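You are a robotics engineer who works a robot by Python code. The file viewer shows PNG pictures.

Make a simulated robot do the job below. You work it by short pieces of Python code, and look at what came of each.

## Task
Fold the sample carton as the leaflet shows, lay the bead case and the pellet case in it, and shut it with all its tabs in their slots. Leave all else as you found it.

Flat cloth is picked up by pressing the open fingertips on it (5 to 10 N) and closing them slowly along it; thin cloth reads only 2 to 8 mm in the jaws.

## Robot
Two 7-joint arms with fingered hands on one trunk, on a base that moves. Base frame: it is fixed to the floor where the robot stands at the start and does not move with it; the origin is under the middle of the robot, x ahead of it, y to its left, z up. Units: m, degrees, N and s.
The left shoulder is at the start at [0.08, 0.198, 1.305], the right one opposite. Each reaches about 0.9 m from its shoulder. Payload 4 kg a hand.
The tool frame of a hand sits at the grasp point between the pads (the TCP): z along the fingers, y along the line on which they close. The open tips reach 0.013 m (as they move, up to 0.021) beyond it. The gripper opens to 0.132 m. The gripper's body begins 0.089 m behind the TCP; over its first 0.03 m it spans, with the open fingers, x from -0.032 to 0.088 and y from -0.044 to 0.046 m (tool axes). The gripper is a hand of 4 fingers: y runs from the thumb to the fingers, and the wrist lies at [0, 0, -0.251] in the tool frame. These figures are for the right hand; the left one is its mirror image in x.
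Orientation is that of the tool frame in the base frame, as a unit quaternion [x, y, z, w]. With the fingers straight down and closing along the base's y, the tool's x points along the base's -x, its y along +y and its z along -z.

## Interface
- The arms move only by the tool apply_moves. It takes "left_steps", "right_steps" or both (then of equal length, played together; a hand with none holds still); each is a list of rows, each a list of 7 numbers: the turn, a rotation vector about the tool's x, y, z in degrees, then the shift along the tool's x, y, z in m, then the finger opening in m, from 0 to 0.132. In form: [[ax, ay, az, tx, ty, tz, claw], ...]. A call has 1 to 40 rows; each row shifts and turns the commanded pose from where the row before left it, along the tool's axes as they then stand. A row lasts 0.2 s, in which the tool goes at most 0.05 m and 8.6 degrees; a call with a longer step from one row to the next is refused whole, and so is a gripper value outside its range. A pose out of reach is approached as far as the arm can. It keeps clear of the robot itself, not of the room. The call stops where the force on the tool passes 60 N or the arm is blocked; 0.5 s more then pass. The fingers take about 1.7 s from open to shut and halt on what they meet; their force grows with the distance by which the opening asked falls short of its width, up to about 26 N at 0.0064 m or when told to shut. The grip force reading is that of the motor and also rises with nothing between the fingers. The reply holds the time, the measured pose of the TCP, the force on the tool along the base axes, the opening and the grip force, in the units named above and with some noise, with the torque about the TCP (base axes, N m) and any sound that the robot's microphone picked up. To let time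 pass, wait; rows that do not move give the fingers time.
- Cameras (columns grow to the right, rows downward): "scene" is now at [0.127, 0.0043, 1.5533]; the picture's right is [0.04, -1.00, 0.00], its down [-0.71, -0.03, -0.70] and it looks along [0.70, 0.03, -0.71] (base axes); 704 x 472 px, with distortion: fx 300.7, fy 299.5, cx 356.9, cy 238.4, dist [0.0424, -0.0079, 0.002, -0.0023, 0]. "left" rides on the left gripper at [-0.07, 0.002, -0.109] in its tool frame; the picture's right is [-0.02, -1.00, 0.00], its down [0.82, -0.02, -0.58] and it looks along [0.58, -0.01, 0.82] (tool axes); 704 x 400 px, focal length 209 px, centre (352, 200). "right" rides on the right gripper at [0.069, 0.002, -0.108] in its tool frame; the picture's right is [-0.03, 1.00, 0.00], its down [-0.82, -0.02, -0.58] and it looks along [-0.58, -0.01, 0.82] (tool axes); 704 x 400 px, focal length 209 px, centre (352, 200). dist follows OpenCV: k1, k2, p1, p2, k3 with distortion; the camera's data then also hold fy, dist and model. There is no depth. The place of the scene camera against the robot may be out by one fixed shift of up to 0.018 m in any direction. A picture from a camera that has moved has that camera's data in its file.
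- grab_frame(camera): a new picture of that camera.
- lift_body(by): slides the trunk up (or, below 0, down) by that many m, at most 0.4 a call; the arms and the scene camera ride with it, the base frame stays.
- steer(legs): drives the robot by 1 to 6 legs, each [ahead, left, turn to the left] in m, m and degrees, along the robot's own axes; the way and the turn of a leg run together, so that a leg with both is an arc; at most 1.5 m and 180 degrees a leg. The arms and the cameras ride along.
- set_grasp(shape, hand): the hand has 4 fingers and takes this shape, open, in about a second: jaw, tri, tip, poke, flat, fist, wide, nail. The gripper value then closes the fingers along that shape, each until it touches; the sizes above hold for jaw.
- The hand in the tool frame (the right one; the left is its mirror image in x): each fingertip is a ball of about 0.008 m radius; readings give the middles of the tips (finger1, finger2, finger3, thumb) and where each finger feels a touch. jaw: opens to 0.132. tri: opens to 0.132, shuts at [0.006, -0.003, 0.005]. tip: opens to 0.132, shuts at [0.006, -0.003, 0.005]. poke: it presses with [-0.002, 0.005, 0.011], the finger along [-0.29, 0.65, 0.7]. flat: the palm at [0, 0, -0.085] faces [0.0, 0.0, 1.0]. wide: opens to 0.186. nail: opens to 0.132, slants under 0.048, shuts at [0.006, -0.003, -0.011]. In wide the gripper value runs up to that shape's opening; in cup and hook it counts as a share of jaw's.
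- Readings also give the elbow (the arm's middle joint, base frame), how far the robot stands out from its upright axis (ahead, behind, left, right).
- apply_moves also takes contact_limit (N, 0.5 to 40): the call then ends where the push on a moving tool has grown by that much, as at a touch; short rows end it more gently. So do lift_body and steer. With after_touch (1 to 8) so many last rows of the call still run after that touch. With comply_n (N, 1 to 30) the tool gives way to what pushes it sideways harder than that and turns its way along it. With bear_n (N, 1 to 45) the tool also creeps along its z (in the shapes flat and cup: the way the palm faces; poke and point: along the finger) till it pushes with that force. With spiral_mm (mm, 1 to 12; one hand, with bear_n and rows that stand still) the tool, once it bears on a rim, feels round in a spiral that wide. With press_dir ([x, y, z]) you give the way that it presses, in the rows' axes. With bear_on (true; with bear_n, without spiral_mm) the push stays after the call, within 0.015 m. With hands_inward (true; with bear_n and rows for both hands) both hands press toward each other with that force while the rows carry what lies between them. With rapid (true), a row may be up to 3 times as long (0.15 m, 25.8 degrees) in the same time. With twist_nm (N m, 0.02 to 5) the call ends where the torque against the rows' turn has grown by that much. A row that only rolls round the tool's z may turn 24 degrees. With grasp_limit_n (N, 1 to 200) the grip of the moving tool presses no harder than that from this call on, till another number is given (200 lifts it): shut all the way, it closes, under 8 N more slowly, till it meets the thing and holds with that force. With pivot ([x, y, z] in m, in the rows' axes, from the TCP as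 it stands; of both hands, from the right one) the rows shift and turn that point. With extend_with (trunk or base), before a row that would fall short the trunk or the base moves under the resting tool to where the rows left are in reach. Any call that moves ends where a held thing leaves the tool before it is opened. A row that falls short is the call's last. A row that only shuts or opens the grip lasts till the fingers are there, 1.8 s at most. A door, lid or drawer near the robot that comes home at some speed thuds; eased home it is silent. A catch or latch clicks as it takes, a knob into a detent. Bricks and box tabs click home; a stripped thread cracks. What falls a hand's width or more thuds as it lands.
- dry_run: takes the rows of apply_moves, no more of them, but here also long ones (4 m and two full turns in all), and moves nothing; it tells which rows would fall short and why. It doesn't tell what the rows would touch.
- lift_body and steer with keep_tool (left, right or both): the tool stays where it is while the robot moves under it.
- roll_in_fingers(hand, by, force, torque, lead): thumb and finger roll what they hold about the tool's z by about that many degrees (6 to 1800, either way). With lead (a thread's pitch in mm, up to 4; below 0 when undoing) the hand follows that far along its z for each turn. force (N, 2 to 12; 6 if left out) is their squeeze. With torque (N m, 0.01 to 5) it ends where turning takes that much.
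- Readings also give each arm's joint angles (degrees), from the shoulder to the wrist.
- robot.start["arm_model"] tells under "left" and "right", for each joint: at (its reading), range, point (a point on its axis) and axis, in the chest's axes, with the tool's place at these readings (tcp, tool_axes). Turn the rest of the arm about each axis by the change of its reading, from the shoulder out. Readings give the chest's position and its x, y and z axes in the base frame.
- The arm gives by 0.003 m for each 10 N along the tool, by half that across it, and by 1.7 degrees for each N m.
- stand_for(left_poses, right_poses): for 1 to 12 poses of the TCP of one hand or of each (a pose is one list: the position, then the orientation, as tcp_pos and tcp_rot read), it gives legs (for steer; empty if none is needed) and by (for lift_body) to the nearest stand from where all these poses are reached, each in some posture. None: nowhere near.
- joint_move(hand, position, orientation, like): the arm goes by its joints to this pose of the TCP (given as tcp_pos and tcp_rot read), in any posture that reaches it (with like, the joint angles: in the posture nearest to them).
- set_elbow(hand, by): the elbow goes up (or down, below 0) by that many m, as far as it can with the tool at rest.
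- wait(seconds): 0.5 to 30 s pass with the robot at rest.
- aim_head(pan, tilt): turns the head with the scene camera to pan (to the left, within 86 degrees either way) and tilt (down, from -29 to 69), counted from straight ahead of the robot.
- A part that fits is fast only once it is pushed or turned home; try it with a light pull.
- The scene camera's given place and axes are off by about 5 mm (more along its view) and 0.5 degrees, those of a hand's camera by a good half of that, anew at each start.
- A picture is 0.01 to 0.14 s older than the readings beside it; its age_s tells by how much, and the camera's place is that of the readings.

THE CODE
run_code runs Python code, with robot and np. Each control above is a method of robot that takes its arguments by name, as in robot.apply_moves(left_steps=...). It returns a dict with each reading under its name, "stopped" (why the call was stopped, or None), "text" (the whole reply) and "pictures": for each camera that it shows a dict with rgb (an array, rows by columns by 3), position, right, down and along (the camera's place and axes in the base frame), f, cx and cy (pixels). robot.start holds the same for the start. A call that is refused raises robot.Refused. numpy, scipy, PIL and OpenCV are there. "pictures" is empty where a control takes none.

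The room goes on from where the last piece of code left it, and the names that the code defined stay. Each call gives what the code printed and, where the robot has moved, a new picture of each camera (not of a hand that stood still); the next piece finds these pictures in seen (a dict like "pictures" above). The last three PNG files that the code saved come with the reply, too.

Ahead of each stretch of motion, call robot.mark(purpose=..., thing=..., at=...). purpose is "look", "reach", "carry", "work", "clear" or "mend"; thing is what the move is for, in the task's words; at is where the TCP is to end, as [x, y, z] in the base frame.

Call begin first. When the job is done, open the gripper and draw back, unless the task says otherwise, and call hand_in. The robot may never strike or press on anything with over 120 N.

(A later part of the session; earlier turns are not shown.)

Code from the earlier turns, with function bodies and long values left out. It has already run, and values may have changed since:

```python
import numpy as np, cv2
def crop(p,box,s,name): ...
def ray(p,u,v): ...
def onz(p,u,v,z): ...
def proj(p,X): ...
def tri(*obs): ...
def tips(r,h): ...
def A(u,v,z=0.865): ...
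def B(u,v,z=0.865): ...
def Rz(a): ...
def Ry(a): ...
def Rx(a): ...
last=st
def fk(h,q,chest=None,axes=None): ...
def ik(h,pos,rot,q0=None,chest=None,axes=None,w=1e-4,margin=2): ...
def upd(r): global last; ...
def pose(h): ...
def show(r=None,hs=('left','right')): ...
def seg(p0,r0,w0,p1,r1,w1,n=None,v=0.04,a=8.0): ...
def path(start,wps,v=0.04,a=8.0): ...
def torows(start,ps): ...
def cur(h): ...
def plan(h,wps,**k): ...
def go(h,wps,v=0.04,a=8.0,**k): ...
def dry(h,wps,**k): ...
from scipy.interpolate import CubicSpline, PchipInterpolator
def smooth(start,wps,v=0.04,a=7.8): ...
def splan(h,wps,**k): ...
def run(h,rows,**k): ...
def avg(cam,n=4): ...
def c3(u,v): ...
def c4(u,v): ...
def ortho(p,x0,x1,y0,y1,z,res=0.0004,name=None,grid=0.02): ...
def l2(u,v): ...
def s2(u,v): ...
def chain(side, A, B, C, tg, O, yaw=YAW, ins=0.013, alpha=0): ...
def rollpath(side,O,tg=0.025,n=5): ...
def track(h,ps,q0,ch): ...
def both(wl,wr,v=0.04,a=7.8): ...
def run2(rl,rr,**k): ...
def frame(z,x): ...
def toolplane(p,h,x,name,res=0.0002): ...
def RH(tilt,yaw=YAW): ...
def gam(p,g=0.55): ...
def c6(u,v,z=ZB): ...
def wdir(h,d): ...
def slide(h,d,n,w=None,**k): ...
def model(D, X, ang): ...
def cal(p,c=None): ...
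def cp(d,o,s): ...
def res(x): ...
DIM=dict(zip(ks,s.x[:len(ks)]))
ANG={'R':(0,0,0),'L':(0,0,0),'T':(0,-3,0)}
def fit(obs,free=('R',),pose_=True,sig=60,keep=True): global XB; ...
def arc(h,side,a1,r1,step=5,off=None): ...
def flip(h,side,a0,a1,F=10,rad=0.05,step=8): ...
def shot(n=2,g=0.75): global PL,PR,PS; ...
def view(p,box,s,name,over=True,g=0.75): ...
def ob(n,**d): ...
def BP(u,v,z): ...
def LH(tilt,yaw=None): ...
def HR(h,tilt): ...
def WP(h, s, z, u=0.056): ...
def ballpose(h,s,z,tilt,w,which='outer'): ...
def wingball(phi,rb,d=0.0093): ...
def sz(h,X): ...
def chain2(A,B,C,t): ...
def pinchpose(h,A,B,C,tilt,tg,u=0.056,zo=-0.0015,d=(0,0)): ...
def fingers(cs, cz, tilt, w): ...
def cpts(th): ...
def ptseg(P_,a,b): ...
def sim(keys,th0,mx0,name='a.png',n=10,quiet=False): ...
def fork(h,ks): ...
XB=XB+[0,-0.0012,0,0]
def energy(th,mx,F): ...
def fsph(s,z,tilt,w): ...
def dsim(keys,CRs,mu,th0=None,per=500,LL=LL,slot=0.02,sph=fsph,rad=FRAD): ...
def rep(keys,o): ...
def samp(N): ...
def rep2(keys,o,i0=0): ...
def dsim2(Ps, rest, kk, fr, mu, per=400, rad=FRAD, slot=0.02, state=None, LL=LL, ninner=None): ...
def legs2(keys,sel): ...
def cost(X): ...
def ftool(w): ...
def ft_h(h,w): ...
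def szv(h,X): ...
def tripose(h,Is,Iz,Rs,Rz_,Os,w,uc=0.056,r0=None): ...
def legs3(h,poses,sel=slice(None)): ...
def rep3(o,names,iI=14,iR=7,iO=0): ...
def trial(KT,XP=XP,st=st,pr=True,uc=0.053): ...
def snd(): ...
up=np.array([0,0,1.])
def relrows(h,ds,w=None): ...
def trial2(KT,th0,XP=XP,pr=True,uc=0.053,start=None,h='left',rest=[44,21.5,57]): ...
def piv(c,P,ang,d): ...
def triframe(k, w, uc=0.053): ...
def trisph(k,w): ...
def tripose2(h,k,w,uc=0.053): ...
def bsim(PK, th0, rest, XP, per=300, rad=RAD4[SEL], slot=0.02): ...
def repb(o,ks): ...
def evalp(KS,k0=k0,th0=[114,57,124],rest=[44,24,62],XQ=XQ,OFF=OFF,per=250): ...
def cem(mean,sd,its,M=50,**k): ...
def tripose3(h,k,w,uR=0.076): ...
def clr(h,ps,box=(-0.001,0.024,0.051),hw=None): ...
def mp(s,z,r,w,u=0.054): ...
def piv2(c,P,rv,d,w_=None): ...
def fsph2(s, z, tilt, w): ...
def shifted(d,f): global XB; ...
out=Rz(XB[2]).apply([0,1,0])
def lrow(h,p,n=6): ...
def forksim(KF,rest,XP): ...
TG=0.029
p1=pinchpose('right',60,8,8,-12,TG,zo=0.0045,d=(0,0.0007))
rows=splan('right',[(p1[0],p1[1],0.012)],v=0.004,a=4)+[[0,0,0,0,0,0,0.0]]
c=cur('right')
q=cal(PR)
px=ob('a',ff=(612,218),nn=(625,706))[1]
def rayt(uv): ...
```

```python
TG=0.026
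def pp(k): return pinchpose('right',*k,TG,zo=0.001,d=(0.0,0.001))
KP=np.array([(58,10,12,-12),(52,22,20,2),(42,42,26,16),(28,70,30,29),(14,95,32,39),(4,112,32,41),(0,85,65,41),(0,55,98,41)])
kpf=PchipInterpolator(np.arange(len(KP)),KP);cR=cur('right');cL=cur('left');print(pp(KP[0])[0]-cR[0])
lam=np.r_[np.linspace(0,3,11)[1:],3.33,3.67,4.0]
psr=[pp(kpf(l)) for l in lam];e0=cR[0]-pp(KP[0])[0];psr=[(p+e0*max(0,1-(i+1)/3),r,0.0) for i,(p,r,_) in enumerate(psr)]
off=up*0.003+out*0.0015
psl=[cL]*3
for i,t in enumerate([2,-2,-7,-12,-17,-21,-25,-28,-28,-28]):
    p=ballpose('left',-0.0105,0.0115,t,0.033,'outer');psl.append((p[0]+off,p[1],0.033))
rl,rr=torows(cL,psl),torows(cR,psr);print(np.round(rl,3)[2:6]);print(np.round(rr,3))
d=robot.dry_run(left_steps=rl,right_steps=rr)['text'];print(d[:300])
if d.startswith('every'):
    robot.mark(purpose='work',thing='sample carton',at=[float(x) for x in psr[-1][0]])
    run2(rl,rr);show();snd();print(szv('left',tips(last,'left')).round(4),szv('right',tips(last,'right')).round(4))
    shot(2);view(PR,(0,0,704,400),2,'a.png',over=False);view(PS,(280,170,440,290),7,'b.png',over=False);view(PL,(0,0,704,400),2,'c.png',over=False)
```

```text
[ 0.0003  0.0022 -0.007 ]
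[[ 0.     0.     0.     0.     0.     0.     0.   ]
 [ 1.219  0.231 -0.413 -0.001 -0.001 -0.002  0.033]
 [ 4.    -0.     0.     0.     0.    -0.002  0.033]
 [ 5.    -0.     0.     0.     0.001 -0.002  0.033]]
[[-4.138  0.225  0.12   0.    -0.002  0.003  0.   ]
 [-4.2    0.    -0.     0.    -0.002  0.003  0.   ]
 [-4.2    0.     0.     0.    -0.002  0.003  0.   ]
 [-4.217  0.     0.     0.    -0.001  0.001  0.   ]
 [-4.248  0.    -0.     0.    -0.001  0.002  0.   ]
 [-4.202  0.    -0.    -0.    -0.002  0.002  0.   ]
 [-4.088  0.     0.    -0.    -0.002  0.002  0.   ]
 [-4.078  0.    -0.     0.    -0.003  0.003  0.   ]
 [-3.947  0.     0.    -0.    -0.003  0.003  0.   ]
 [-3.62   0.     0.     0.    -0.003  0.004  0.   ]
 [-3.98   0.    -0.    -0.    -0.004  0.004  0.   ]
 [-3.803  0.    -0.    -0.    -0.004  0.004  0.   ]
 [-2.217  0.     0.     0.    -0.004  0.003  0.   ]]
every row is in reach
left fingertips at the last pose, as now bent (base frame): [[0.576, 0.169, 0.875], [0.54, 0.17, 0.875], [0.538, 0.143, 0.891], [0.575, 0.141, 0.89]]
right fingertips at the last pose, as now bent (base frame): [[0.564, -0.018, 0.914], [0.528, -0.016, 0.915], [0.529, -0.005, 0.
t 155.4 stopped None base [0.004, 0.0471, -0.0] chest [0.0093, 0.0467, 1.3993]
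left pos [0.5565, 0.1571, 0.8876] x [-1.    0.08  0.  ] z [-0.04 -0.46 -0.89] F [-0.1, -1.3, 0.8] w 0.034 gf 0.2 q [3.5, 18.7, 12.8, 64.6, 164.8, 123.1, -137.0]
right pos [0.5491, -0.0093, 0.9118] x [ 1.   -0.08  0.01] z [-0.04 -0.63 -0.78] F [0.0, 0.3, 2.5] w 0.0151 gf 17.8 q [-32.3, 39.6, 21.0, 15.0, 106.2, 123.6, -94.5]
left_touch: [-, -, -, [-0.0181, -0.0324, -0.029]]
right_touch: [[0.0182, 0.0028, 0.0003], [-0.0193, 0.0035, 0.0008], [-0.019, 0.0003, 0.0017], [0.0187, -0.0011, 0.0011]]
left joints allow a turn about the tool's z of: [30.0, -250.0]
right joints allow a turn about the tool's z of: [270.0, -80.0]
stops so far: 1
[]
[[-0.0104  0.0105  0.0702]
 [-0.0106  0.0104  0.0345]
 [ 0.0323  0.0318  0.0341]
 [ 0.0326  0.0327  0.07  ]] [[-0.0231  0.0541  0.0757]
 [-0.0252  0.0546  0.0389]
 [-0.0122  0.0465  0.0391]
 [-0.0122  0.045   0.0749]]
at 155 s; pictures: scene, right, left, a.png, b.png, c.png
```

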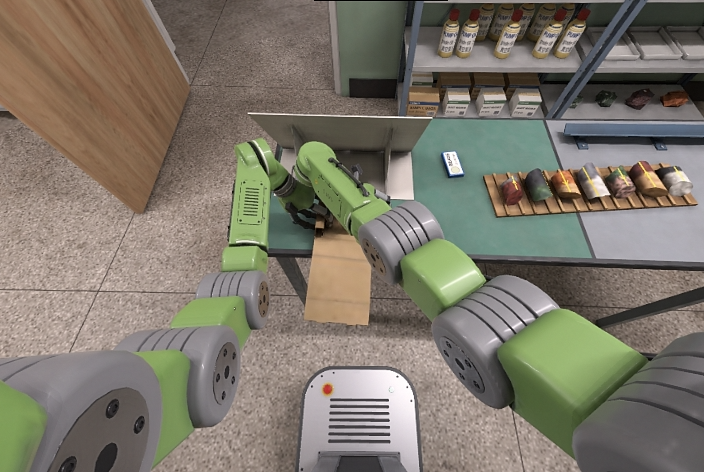

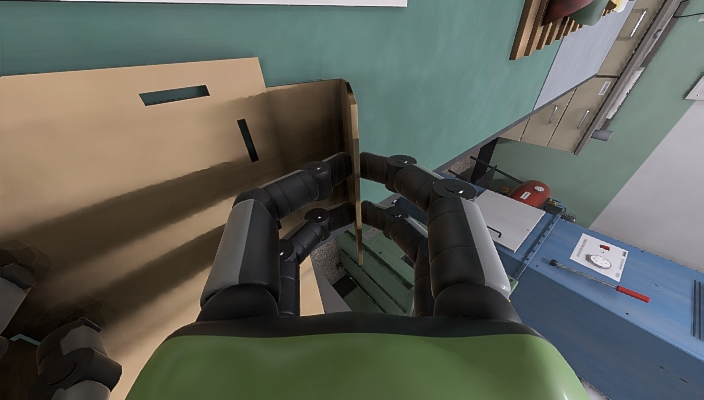

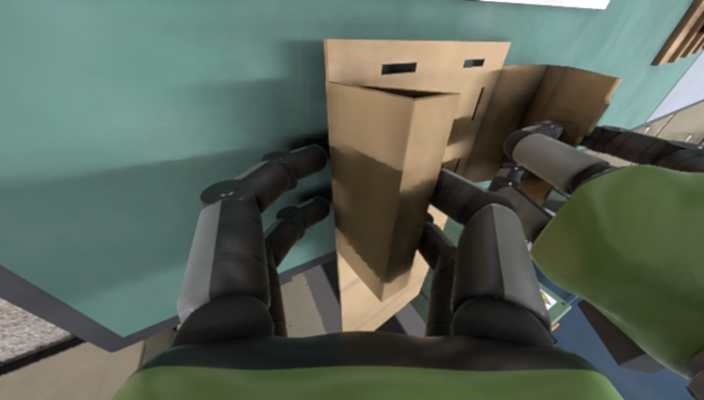

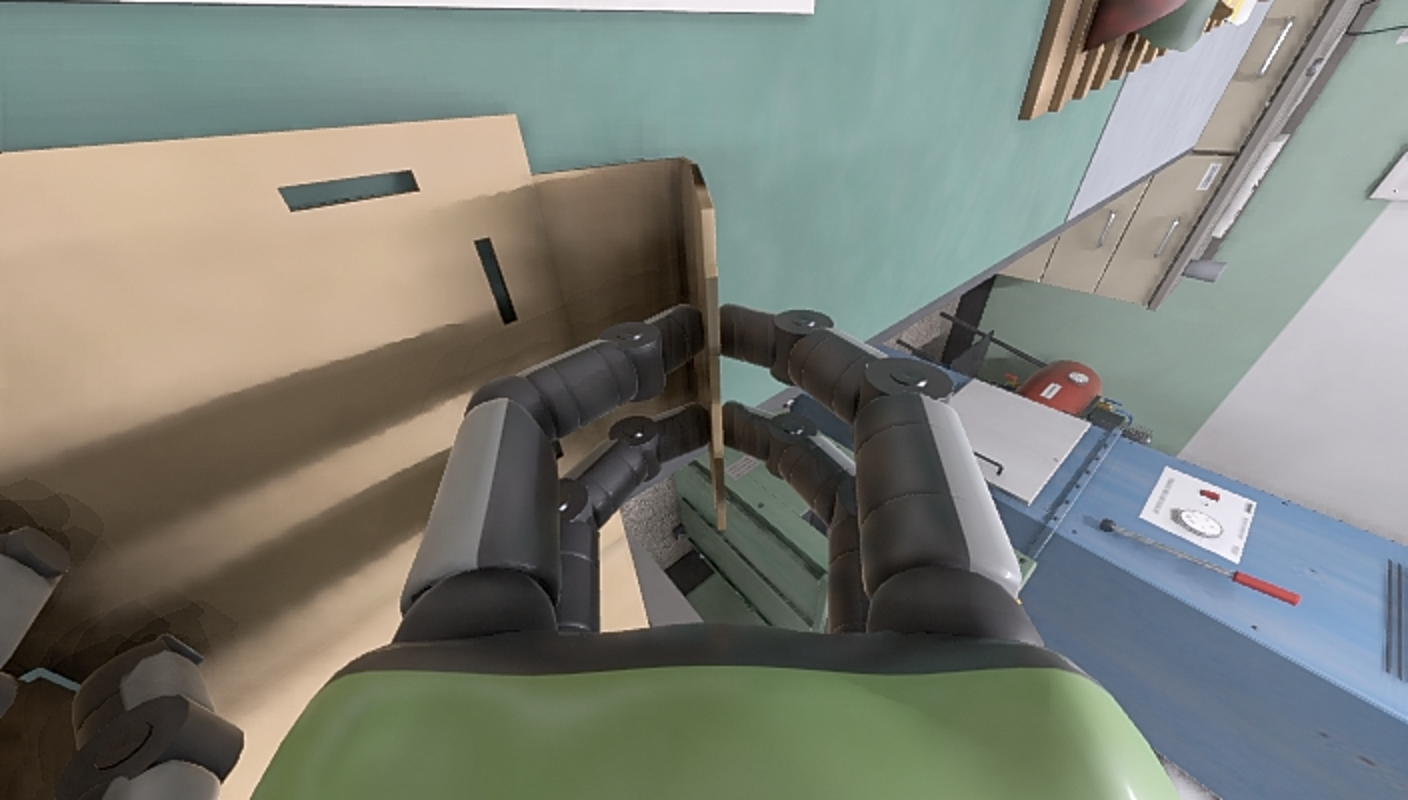

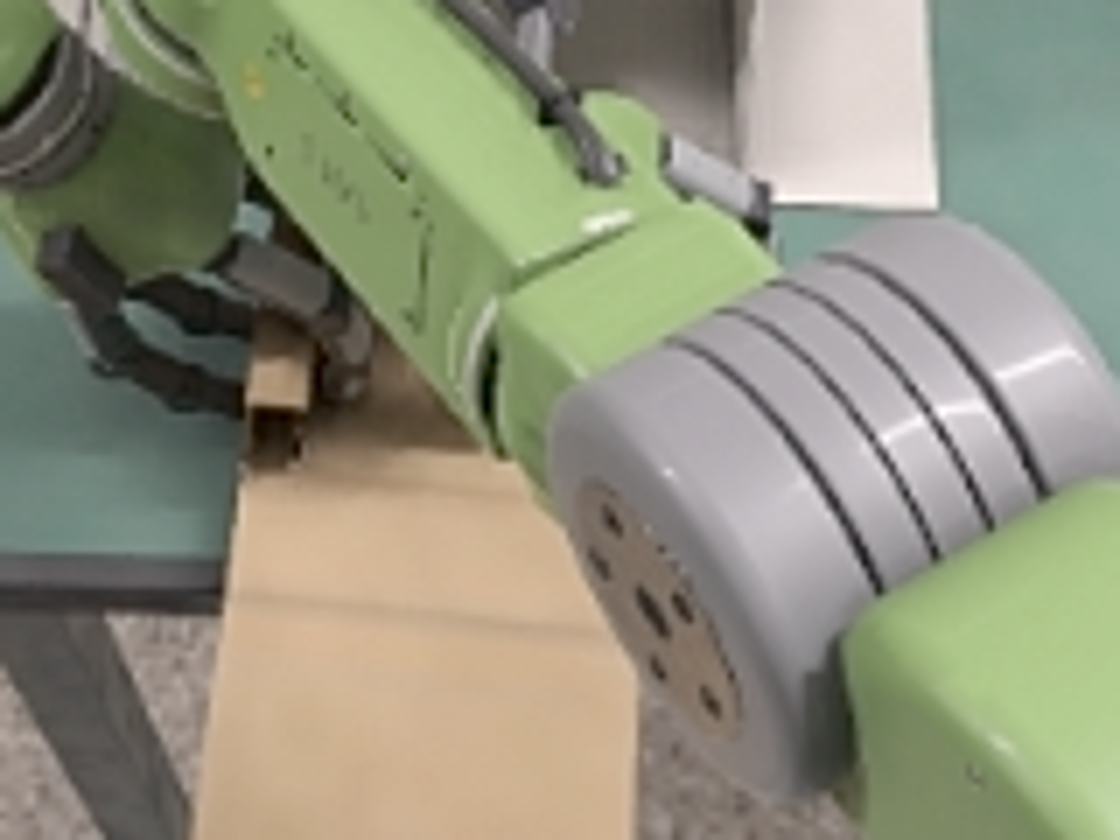

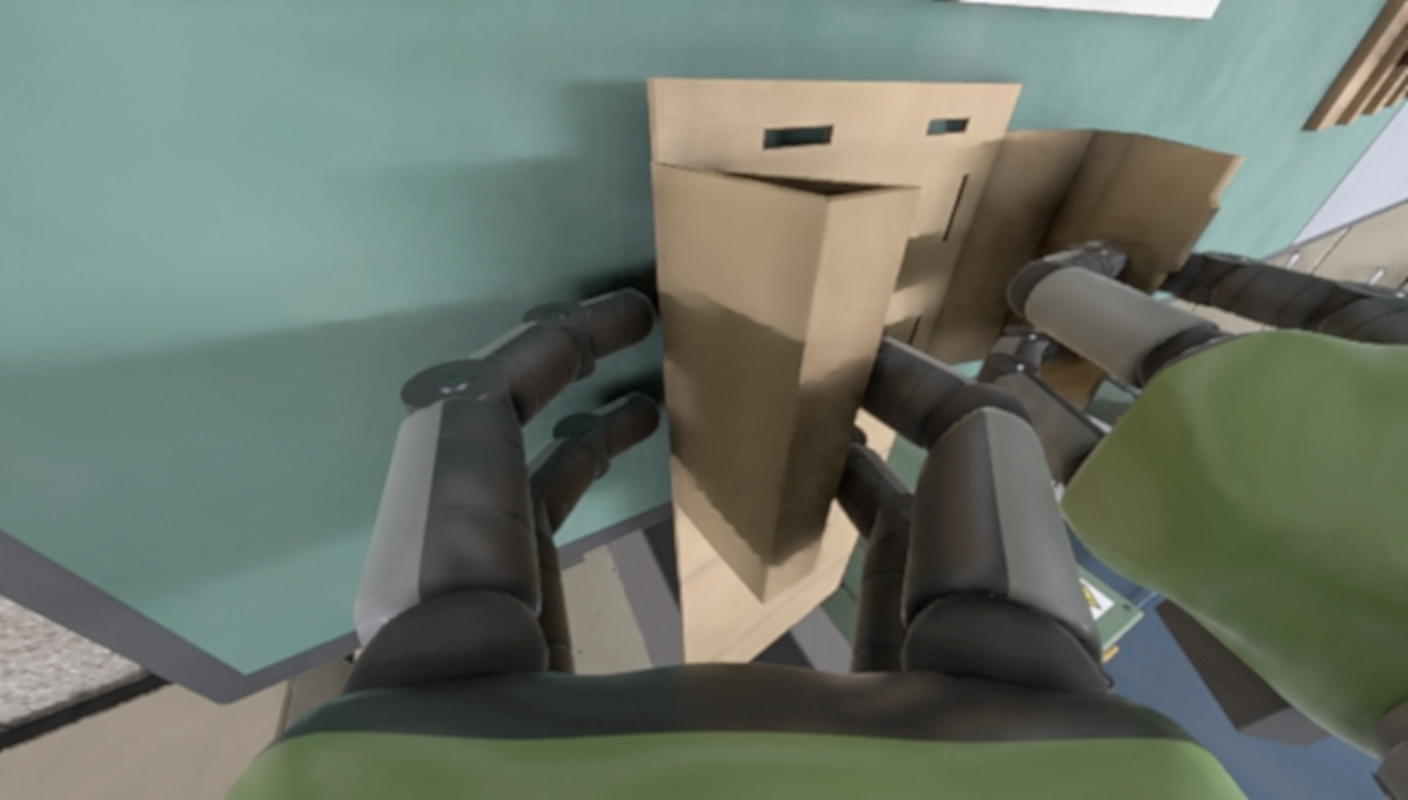

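```python
o1=ob('a',bFR=(515,114),RAf=(532,176),RBf=(685,158),RCf=(697,166),RDf=(707,208),RDn=(721,530),RS3=(482,240),RS2=(509,323),RF1=(284,199),RF0=(416,181))
o2=ob('c',bFL=(649,78),bFR=(1021,84),RAf=(1005,134),RBf=(1093,130),RCf=(1143,133),RDf=(1238,156),LF0=(764,139),LF1=(832,134))
ANG['R']=(16,98,15);fit([o1,o2],free=('R',));U=Rz(XB[2]).apply([1,0,0]);out=Rz(XB[2]).apply([0,1,0])
m=model(DIM,XB,ANG);print({k:sz('right',m[k]).round(4) for k in ['RBf','RCf','RT3']},szv('right',tips(last,'right')).round(4))
view(PL,(400,20,704,250),4,'c.png')
for k in[(3,110,20,43),(0,48,88,46),(0,48,92,50),(0,48,96,54)]:
    t=robot.dry_run(right_steps=lrow('right',pp(k)))['text'];print(k,t[:200].replace('\n',' | ') if not t.startswith('every') else 'ok')
```

```text
pose [ 0.497   0.0119 -2.7935  0.8622] {'R': array([ 10.3, 106.5,   9.3])} rms 4.43
{'RBf': array([-0.0479,  0.0094,  0.1126]), 'RCf': array([-0.0388,  0.0275,  0.1126]), 'RT3': array([-0.0096,  0.0674,  0.0965])} [[-0.025   0.0541  0.0712]
 [-0.0261  0.0546  0.0343]
 [-0.0132  0.0465  0.0348]
 [-0.014   0.045   0.0706]]
(3, 110, 20, 43) ok
(0, 48, 88, 46) ok
(0, 48, 92, 50) right hand would fall short: row 4, 5, 6 (row 4: the arm is stretched; short by 0.003 m and 1.0 degrees; the last pose is in reach with the trunk moved by -0.15 m; with extend_with the robot looks for
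(0, 48, 96, 54) right hand would fall short: row 3, 4, 5, 6 (row 3: the arm is stretched; short by 0.004 m and 2.0 degrees; the last pose is in reach with the trunk moved by -0.2 m; with extend_with the robot looks f
at 155 s; pictures: scene, c.png
```

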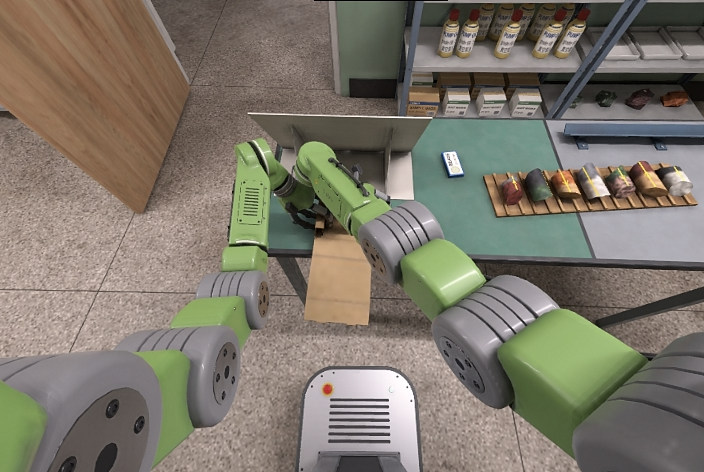

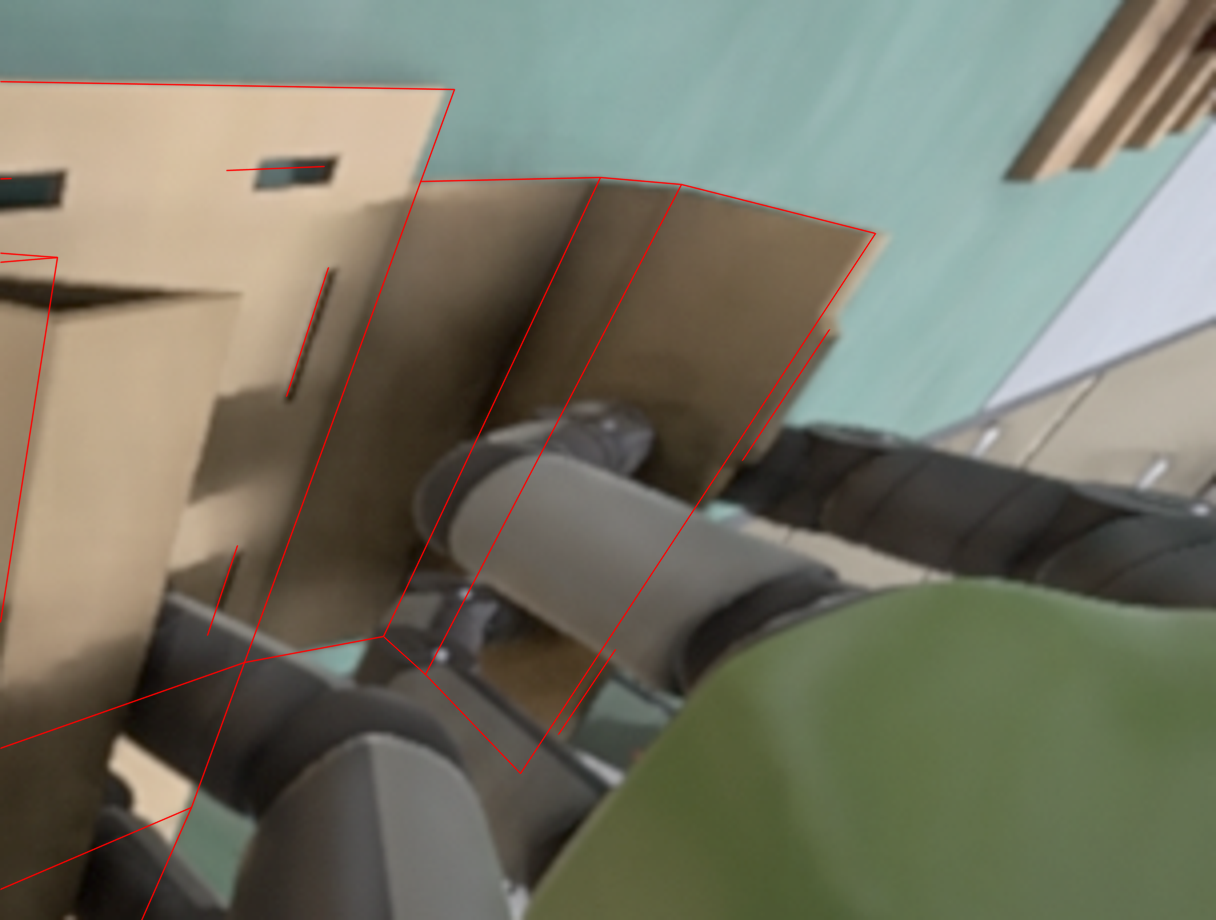

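```python
XB[:3]=[0.4935,0.0122,-4.2];U=Rz(XB[2]).apply([1,0,0]);out=Rz(XB[2]).apply([0,1,0])
cR=cur('right');KP=np.array([(12,102,15,39),(7,88,38,42),(4,66,65,45),(2,43,91,46)]);e0=cR[0]-pp(KP[0])[0];print(e0)
kpf=PchipInterpolator(np.arange(len(KP)),KP);psr=[pp(kpf(l)) for l in np.linspace(0,3,10)[1:]];psr=[(p+e0*max(0,1-(i+1)/4),r,0.0) for i,(p,r,_) in enumerate(psr)]
rr=torows(cR,psr);print(np.round(rr,4));d=robot.dry_run(right_steps=rr)['text'];print(d[:200])
if d.startswith('every'):
    robot.mark(purpose='work',thing='sample carton',at=[float(x) for x in psr[-1][0]])
    run('right',rr,contact_limit=14);show();snd();print(szv('left',tips(last,'left')).round(4),szv('right',tips(last,'right')).round(4))
    shot(2);view(PR,(0,0,704,400),2,'a.png',over=False);view(PL,(0,0,704,400),2,'c.png',over=False)
```

```text
[ 0.0014  0.0049 -0.0003]
[[-1.1843 -0.0985 -0.4575 -0.0002  0.0015  0.0028  0.    ]
 [-1.      0.      0.     -0.0003  0.0017  0.0029  0.    ]
 [-1.      0.      0.     -0.0003  0.0018  0.0031  0.    ]
 [-1.1111  0.     -0.     -0.0003  0.002   0.0034  0.    ]
 [-1.1111 -0.      0.     -0.      0.0012  0.003   0.    ]
 [-0.7778  0.      0.      0.      0.0008  0.0032  0.    ]
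 [-0.4815  0.      0.     -0.      0.0004  0.0032  0.    ]
 [-0.3704  0.     -0.      0.      0.0001  0.0033  0.    ]
 [-0.1481  0.     -0.     -0.     -0.0003  0.0033  0.    ]]
every row is in reach
right fingertips at the last pose, as now bent (base frame): [[0.561, -0.044, 0.9], [0.526, -0.042, 0.901], [0.526, -0.032, 0.892], [0.562, -0.034, 0.89]]
t 158.1 stopped stopped in row 9 (right hand): the force on the tool changed by as much as was asked; the commanded pose now lies on the row's line, as far along as the tool got base [0.0041, 0.047, -0.0] chest [0.0107, 0.0464, 1.3981]
left pos [0.5567, 0.157, 0.8875] x [-1.    0.08  0.  ] z [-0.04 -0.46 -0.89] F [0.4, -1.4, 2.0] w 0.033 gf 0.0 q [3.5, 18.6, 12.9, 64.7, 164.7, 123.4, -137.1]
right pos [0.5472, -0.0294, 0.9026] x [ 1.   -0.07  0.  ] z [-0.05 -0.72 -0.7 ] F [0.0, 1.5, 4.2] w 0.0145 gf 17.8 q [-32.6, 51.1, 3.4, 13.9, 102.9, 121.0, -90.1]
left_touch: [-, -, [0.019, -0.018, 0.0067], -]
right_touch: [[0.018, 0.0014, -0.0001], [-0.0191, 0.0028, 0.0001], [-0.0176, -0.0008, 0.0021], [0.018, -0.0018, 0.0015]]
right joints allow a turn about the tool's z of: [270.0, -90.0]
stops so far: 1
stopped in row 9 (right hand): the force on the tool changed by as much as was asked; the commanded pose now lies on the row's line, as far along as the tool got
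[]
[[-0.0101  0.0104  0.0702]
 [-0.0105  0.0103  0.0345]
 [ 0.0336  0.0338  0.0341]
 [ 0.0327  0.0323  0.0712]] [[-0.0428  0.0455  0.0749]
 [-0.0451  0.0464  0.0381]
 [-0.0332  0.0367  0.0382]
 [-0.033   0.0351  0.074 ]]
at 158 s; pictures: scene, right, a.png, c.png
```

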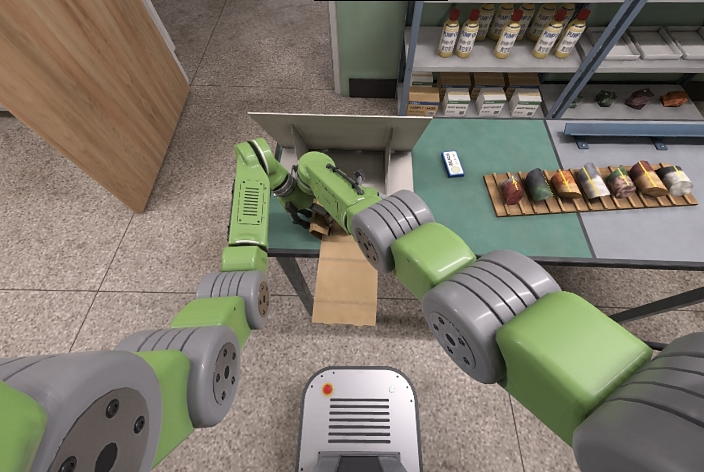

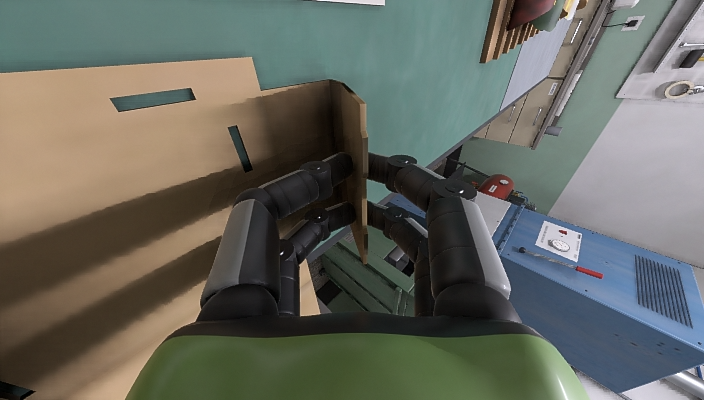

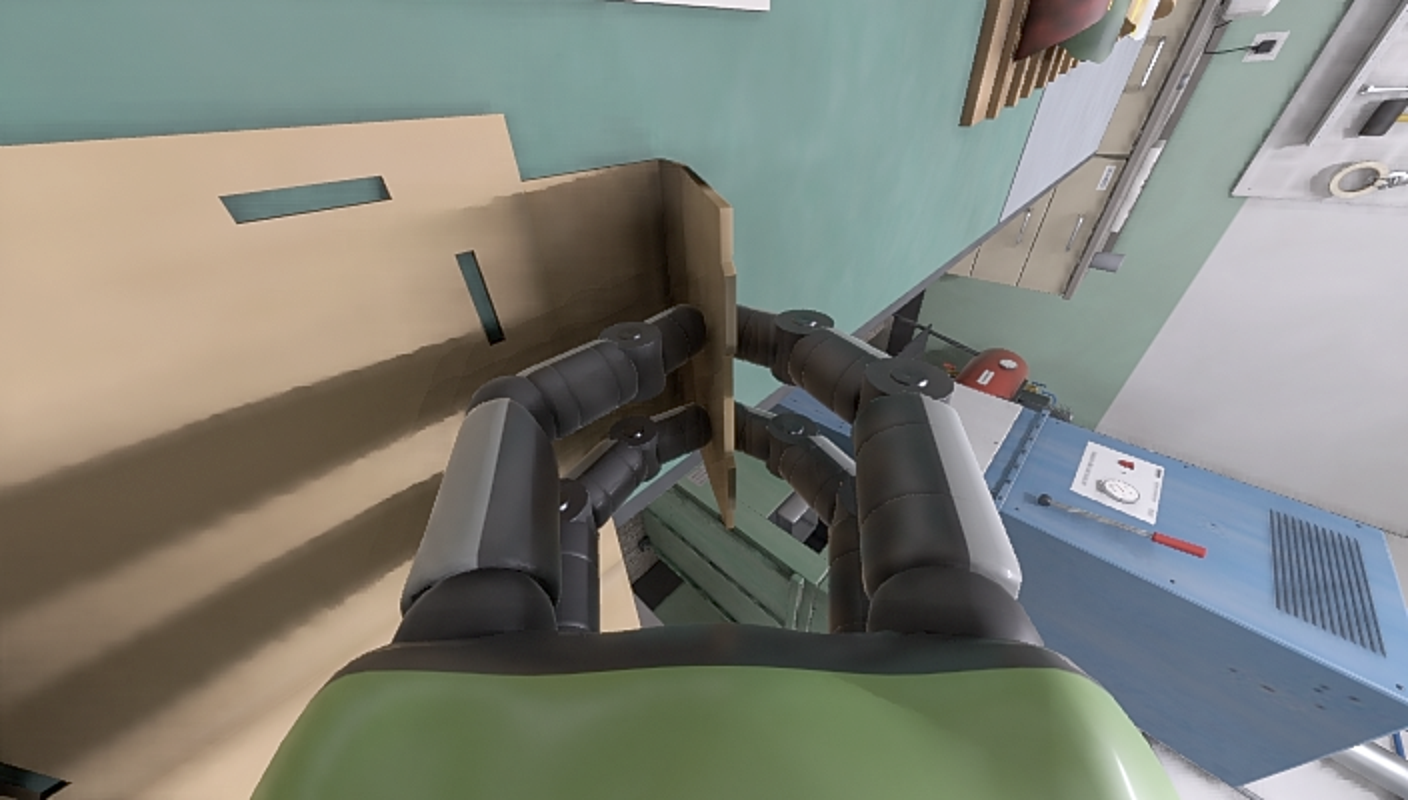

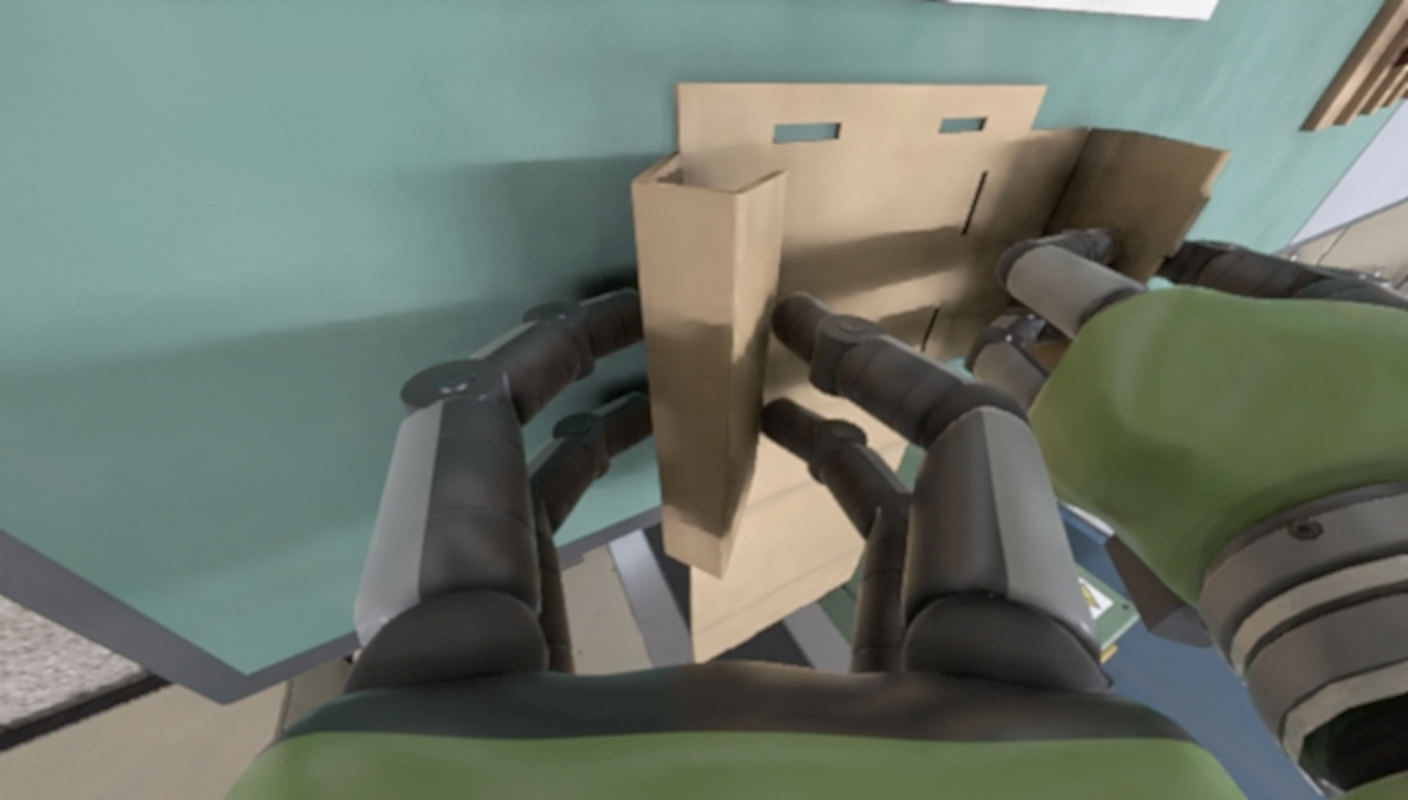

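```python
print(last['text'])
view(PS,(280,170,440,290),7,'b.png',over=False)
o1=ob('a',bFR=(503,114),RAf=(522,181),RBf=(660,159),RCf=(688,168),RDf=(726,208),RDn=(731,527),RS3=(464,253),RS2=(497,343),RF1=(228,209),RF0=(386,187))
o2=ob('c',bFL=(678,84),bFR=(1046,86),RAf=(1031,130),RBf=(1090,127),RCf=(1138,131),RDf=(1226,151),LF0=(774,134),LF1=(840,131),LAf=(679,151),LBf=(633,183),LCf=(734,193),LDf=(784,172),LBn=(665,553),LCn=(723,577),RS3=(985,171),RS2=(965,234))
ANG['R']=(2,100,25);ANG['L']=(75,60,100);fit([o1,o2],free=('R','L'));U=Rz(XB[2]).apply([1,0,0]);out=Rz(XB[2]).apply([0,1,0])
m=model(DIM,XB,ANG);print({k:sz('right',m[k]).round(4) for k in ['RBf','RCf','RT3']},szv('right',tips(last,'right')).round(4))
print({k:sz('left',m[k]).round(4) for k in ['LBf','LCf','LT3']},szv('left',tips(last,'left')).round(4))
view(PL,(280,20,704,330),3,'c.png')
```

```text
t: 158.1
left_tcp_pos: [0.5567, 0.157, 0.8875]
left_tcp_rot: [0.038, 0.971, -0.238, -0.011]
left_ft_force: [0.4, -1.4, 2.0]
left_wrist_torque: [-0.03, 0.04, -0.02]
left_grip_width: 0.033
left_grasp_force: 0.0
left_shape: jaw
left_fingertips: [[-0.0177, 0.0244, 0.0048], [0.018, 0.0246, 0.0049], [0.0182, -0.0253, 0.0045], [-0.0189, -0.0237, 0.0052]]
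left_touch: [-, -, [0.019, -0.018, 0.0067], -]
left_joint angles: [3.5, 18.6, 12.9, 64.7, 164.7, 123.4, -137.1]
left_elbow: [0.2595, 0.2523, 1.1129]
right_tcp_pos: [0.5472, -0.0294, 0.9026]
right_tcp_rot: [0.921, -0.032, -0.012, 0.389]
right_ft_force: [0.0, 1.5, 4.2]
right_wrist_torque: [0.08, -0.09, 0.05]
right_grip_width: 0.0145
right_grasp_force: 17.8
right_shape: jaw
right_fingertips: [[0.0183, 0.0068, 0.0008], [-0.0185, 0.009, 0.0016], [-0.0184, -0.0062, -0.0002], [0.0174, -0.0074, 0.001]]
right_touch: [[0.018, 0.0014, -0.0001], [-0.0191, 0.0028, 0.0001], [-0.0176, -0.0008, 0.0021], [0.018, -0.0018, 0.0015]]
right_joint angles: [-32.6, 51.1, 3.4, 13.9, 102.9, 121.0, -90.1]
right_elbow: [0.33, 0.0035, 1.2255]
right joints allow a turn about the tool's z of: [270.0, -90.0]
trunk travel left (down, up): [-0.809, 0.031]
robot x, y, heading: [0.0041, 0.047, -0.0]
stands out: [0.652, 0.275, 0.285, 0.29]
chest position: [0.0107, 0.0464, 1.3981]
chest axes: [[1.0, 0.0001, -0.0026], [-0.0001, 1.0, -0.0009], [0.0026, 0.0009, 1.0]]
head pan, tilt: [0.0, 62.0]
stops so far: 1
stopped in row 9 (right hand): the force on the tool changed by as much as was asked; the commanded pose now lies on the row's line, as far along as the tool got
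pose [ 0.4945 -0.0019 -2.9474  0.8622] {'R': array([ -3. , 103.7,  23.7]), 'L': array([52.9, 76. , 95.5])} rms 1.77
{'RBf': array([-0.0486, -0.0018,  0.1126]), 'RCf': array([-0.0449,  0.018 ,  0.1126]), 'RT3': array([-0.017 ,  0.0588,  0.0965])} [[-0.0304  0.0455  0.0722]
 [-0.0319  0.0464  0.0354]
 [-0.02    0.0367  0.0357]
 [-0.0206  0.0351  0.0715]]
{'LBf': array([-0.0294,  0.0395,  0.1126]), 'LCf': array([-0.0167,  0.0553,  0.1126]), 'LT3': array([0.0186, 0.0207, 0.0965])} [[-0.0226  0.0104  0.0721]
 [-0.0237  0.0103  0.0364]
 [ 0.0203  0.0338  0.0351]
 [ 0.0203  0.0323  0.0722]]
at 158 s; pictures: b.png, c.png
```

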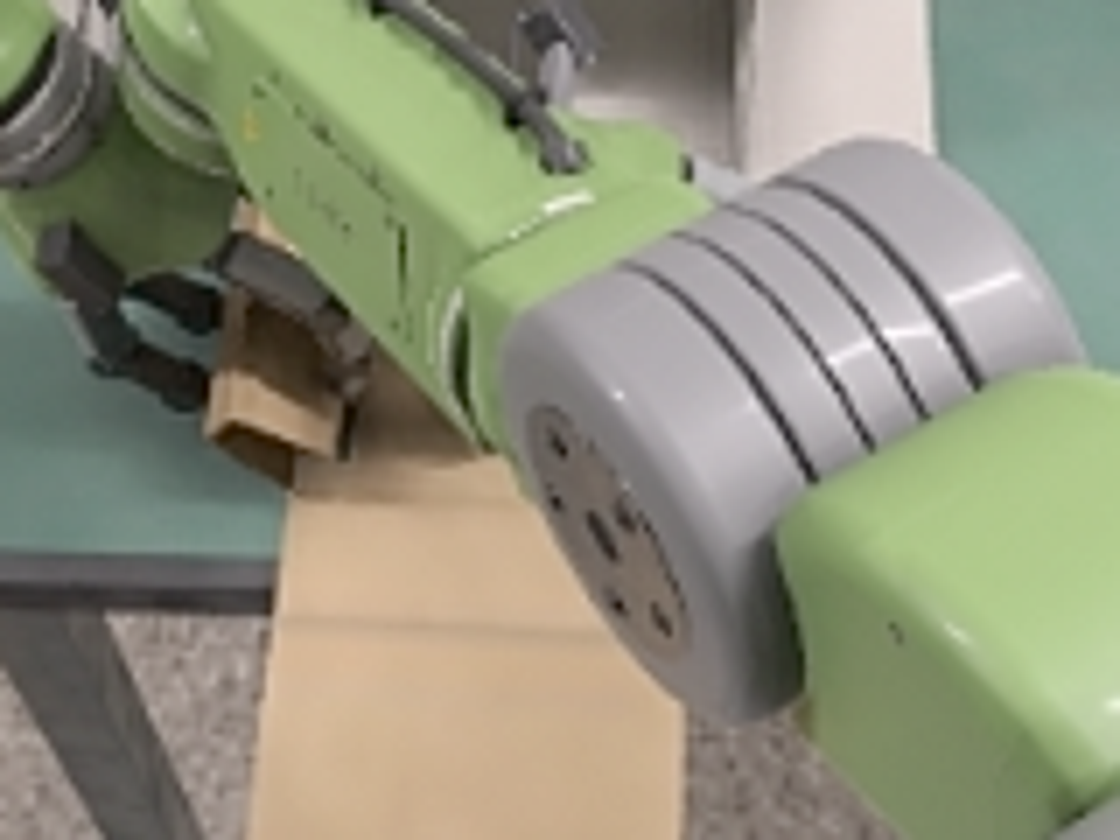

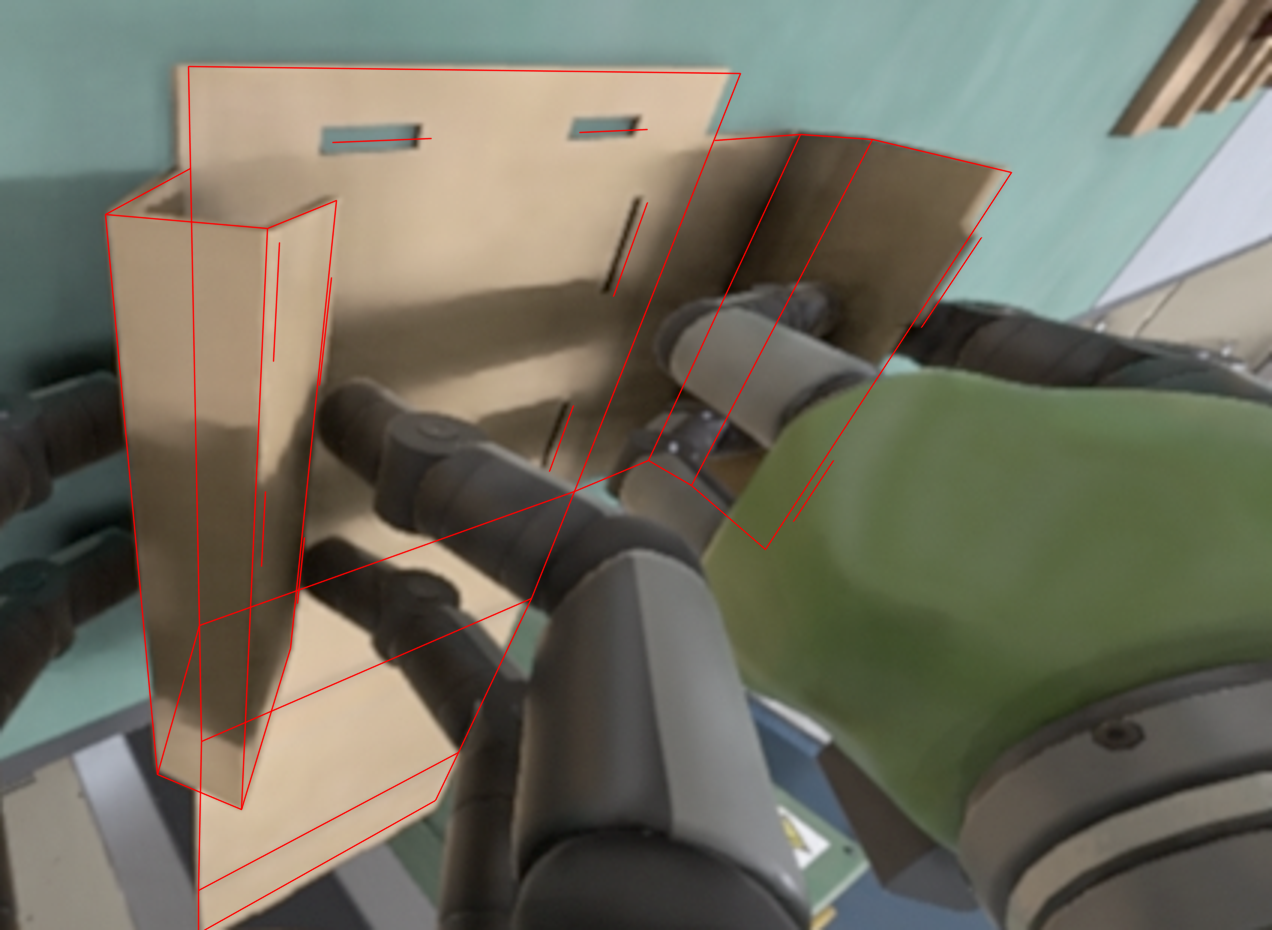

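```python
XB[:3]=[0.4945,-0.0008,-3.2];U=Rz(XB[2]).apply([1,0,0]);out=Rz(XB[2]).apply([0,1,0])
cL=cur('left');print(szv('left',tips(last,'left')).round(4))
for tl in(-24,-26):
    p=ballpose('left',0.0165,0.042,tl,0.033,'inner');p=(p[0]-U*0.002,p[1],0.033);rl=splan('left',[p],v=0.004,a=2);d=robot.dry_run(left_steps=rl)['text'];print(tl,d[:150],szv('left',p[0]+p[1].apply(ftool(0.033)[[0,14]])).round(4))
    if d.startswith('every'): break
if d.startswith('every'):
    robot.mark(purpose='mend',thing='sample carton',at=[float(x) for x in p[0]])
    run('left',rl);print(szv('left',tips(last,'left')).round(4),last.get('left_touch'),last['left_ft_force'])
    shot(2);view(PL,(280,20,704,330),3,'c.png',over=False)
```

```text
[[-0.0218  0.0104  0.0714]
 [-0.0228  0.0103  0.0357]
 [ 0.0213  0.0338  0.0346]
 [ 0.021   0.0323  0.0717]]
-24 every row is in reach
left fingertips at the last pose, as now bent (base frame): [[0.577, 0.182, 0.884], [0.541, 0.184, 0.885], [0.538, 0.139, 0.904] [[-0.0283  0.0221  0.036 ]
 [ 0.0165  0.042   0.036 ]]
[[-0.0298  0.0243  0.0726]
 [-0.0302  0.024   0.0368]
 [ 0.0139  0.0442  0.0366]
 [ 0.0142  0.0437  0.0738]] [None, None, [0.0177, -0.0184, 0.0088], None] [1.2, -0.6, 0.8]
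at 159 s; pictures: scene, left, c.png
```

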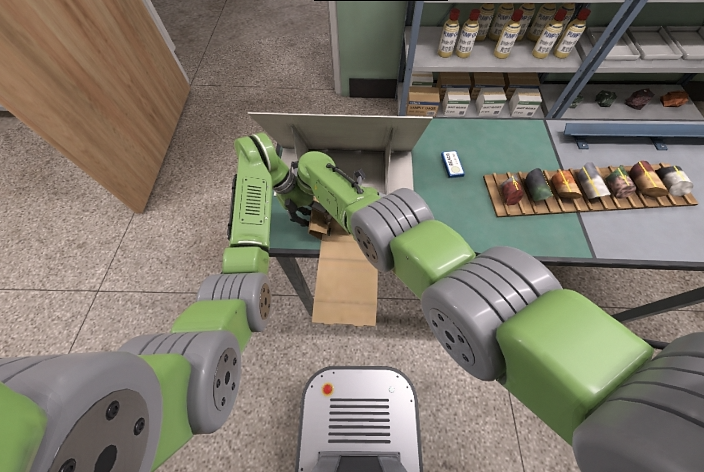

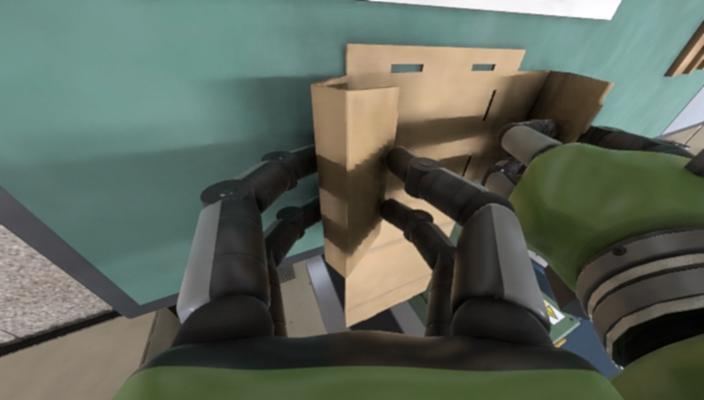

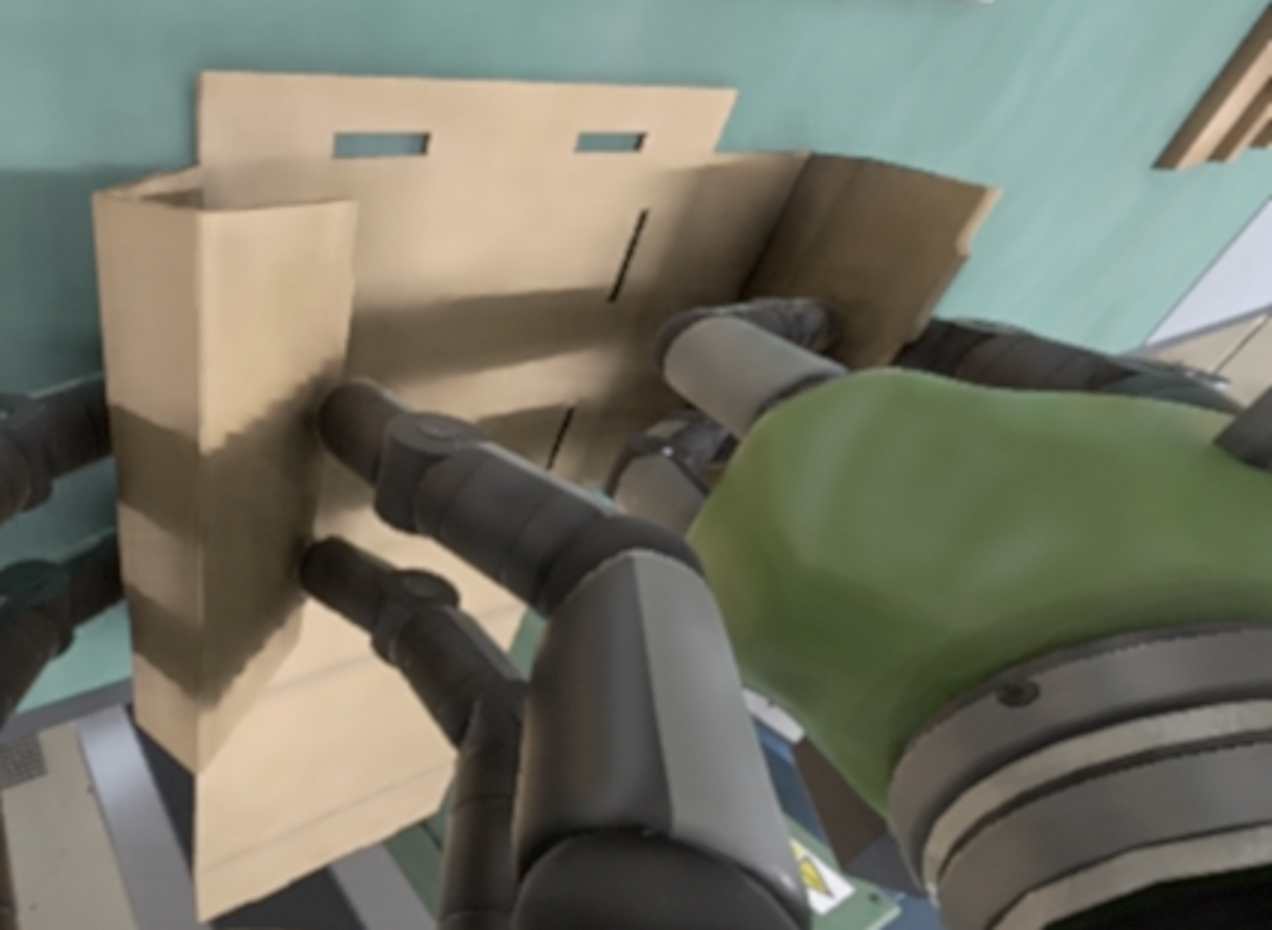

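```python
p0=cur('right')[0]
robot.mark(purpose='work',thing='sample carton',at=[float(x) for x in p0-out*0.017-up*0.005])
rows=relrows('right',[np.zeros(3)]*2+[-out*0.0017]*10)
run('right',rows,bear_n=9,press_dir=[float(x) for x in wdir('right',-up)],grasp_limit_n=24);show();snd();print(szv('right',tips(last,'right')).round(4))
shot(2);view(PR,(0,0,704,400),2,'a.png',over=False);view(PL,(0,0,704,400),2,'c.png',over=False)
```

```text
t 160.1 stopped None base [0.004, 0.0471, -0.0] chest [0.0094, 0.0478, 1.3987]
left pos [0.5586, 0.1637, 0.9004] x [-1.    0.06  0.  ] z [-0.03 -0.41 -0.91] F [0.2, -0.6, 0.1] w 0.0335 gf 0.0 q [2.6, 16.9, 15.3, 67.4, 159.8, 126.3, -136.0]
right pos [0.5475, -0.0289, 0.902] x [ 1.   -0.07 -0.  ] z [-0.05 -0.72 -0.7 ] F [-0.8, 2.9, 4.7] w 0.015 gf 24.2 q [-32.6, 52.6, -0.3, 16.4, 102.5, 121.7, -91.1]
left_touch: [-, -, -, [-0.0184, -0.0191, 0.0094]]
right_touch: [[0.0181, 0.0016, 0.0002], [-0.0178, 0.0032, 0.0007], [-0.0176, -0.0012, 0.0013], [0.0183, -0.0012, 0.0013]]
right hand out of reach, approached as far as the arm can: row 2 (row 2: the arm would meet the robot's body; short by 0.0 m and 0.0 degrees)
right joints allow a turn about the tool's z of: [260.0, 0.0]
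stops so far: 1
[]
[[-0.0306  0.0448  0.0727]
 [-0.0307  0.0455  0.0365]
 [-0.0217  0.0368  0.0366]
 [-0.0217  0.0355  0.0729]]
at 160 s; pictures: scene, a.png, c.png
```

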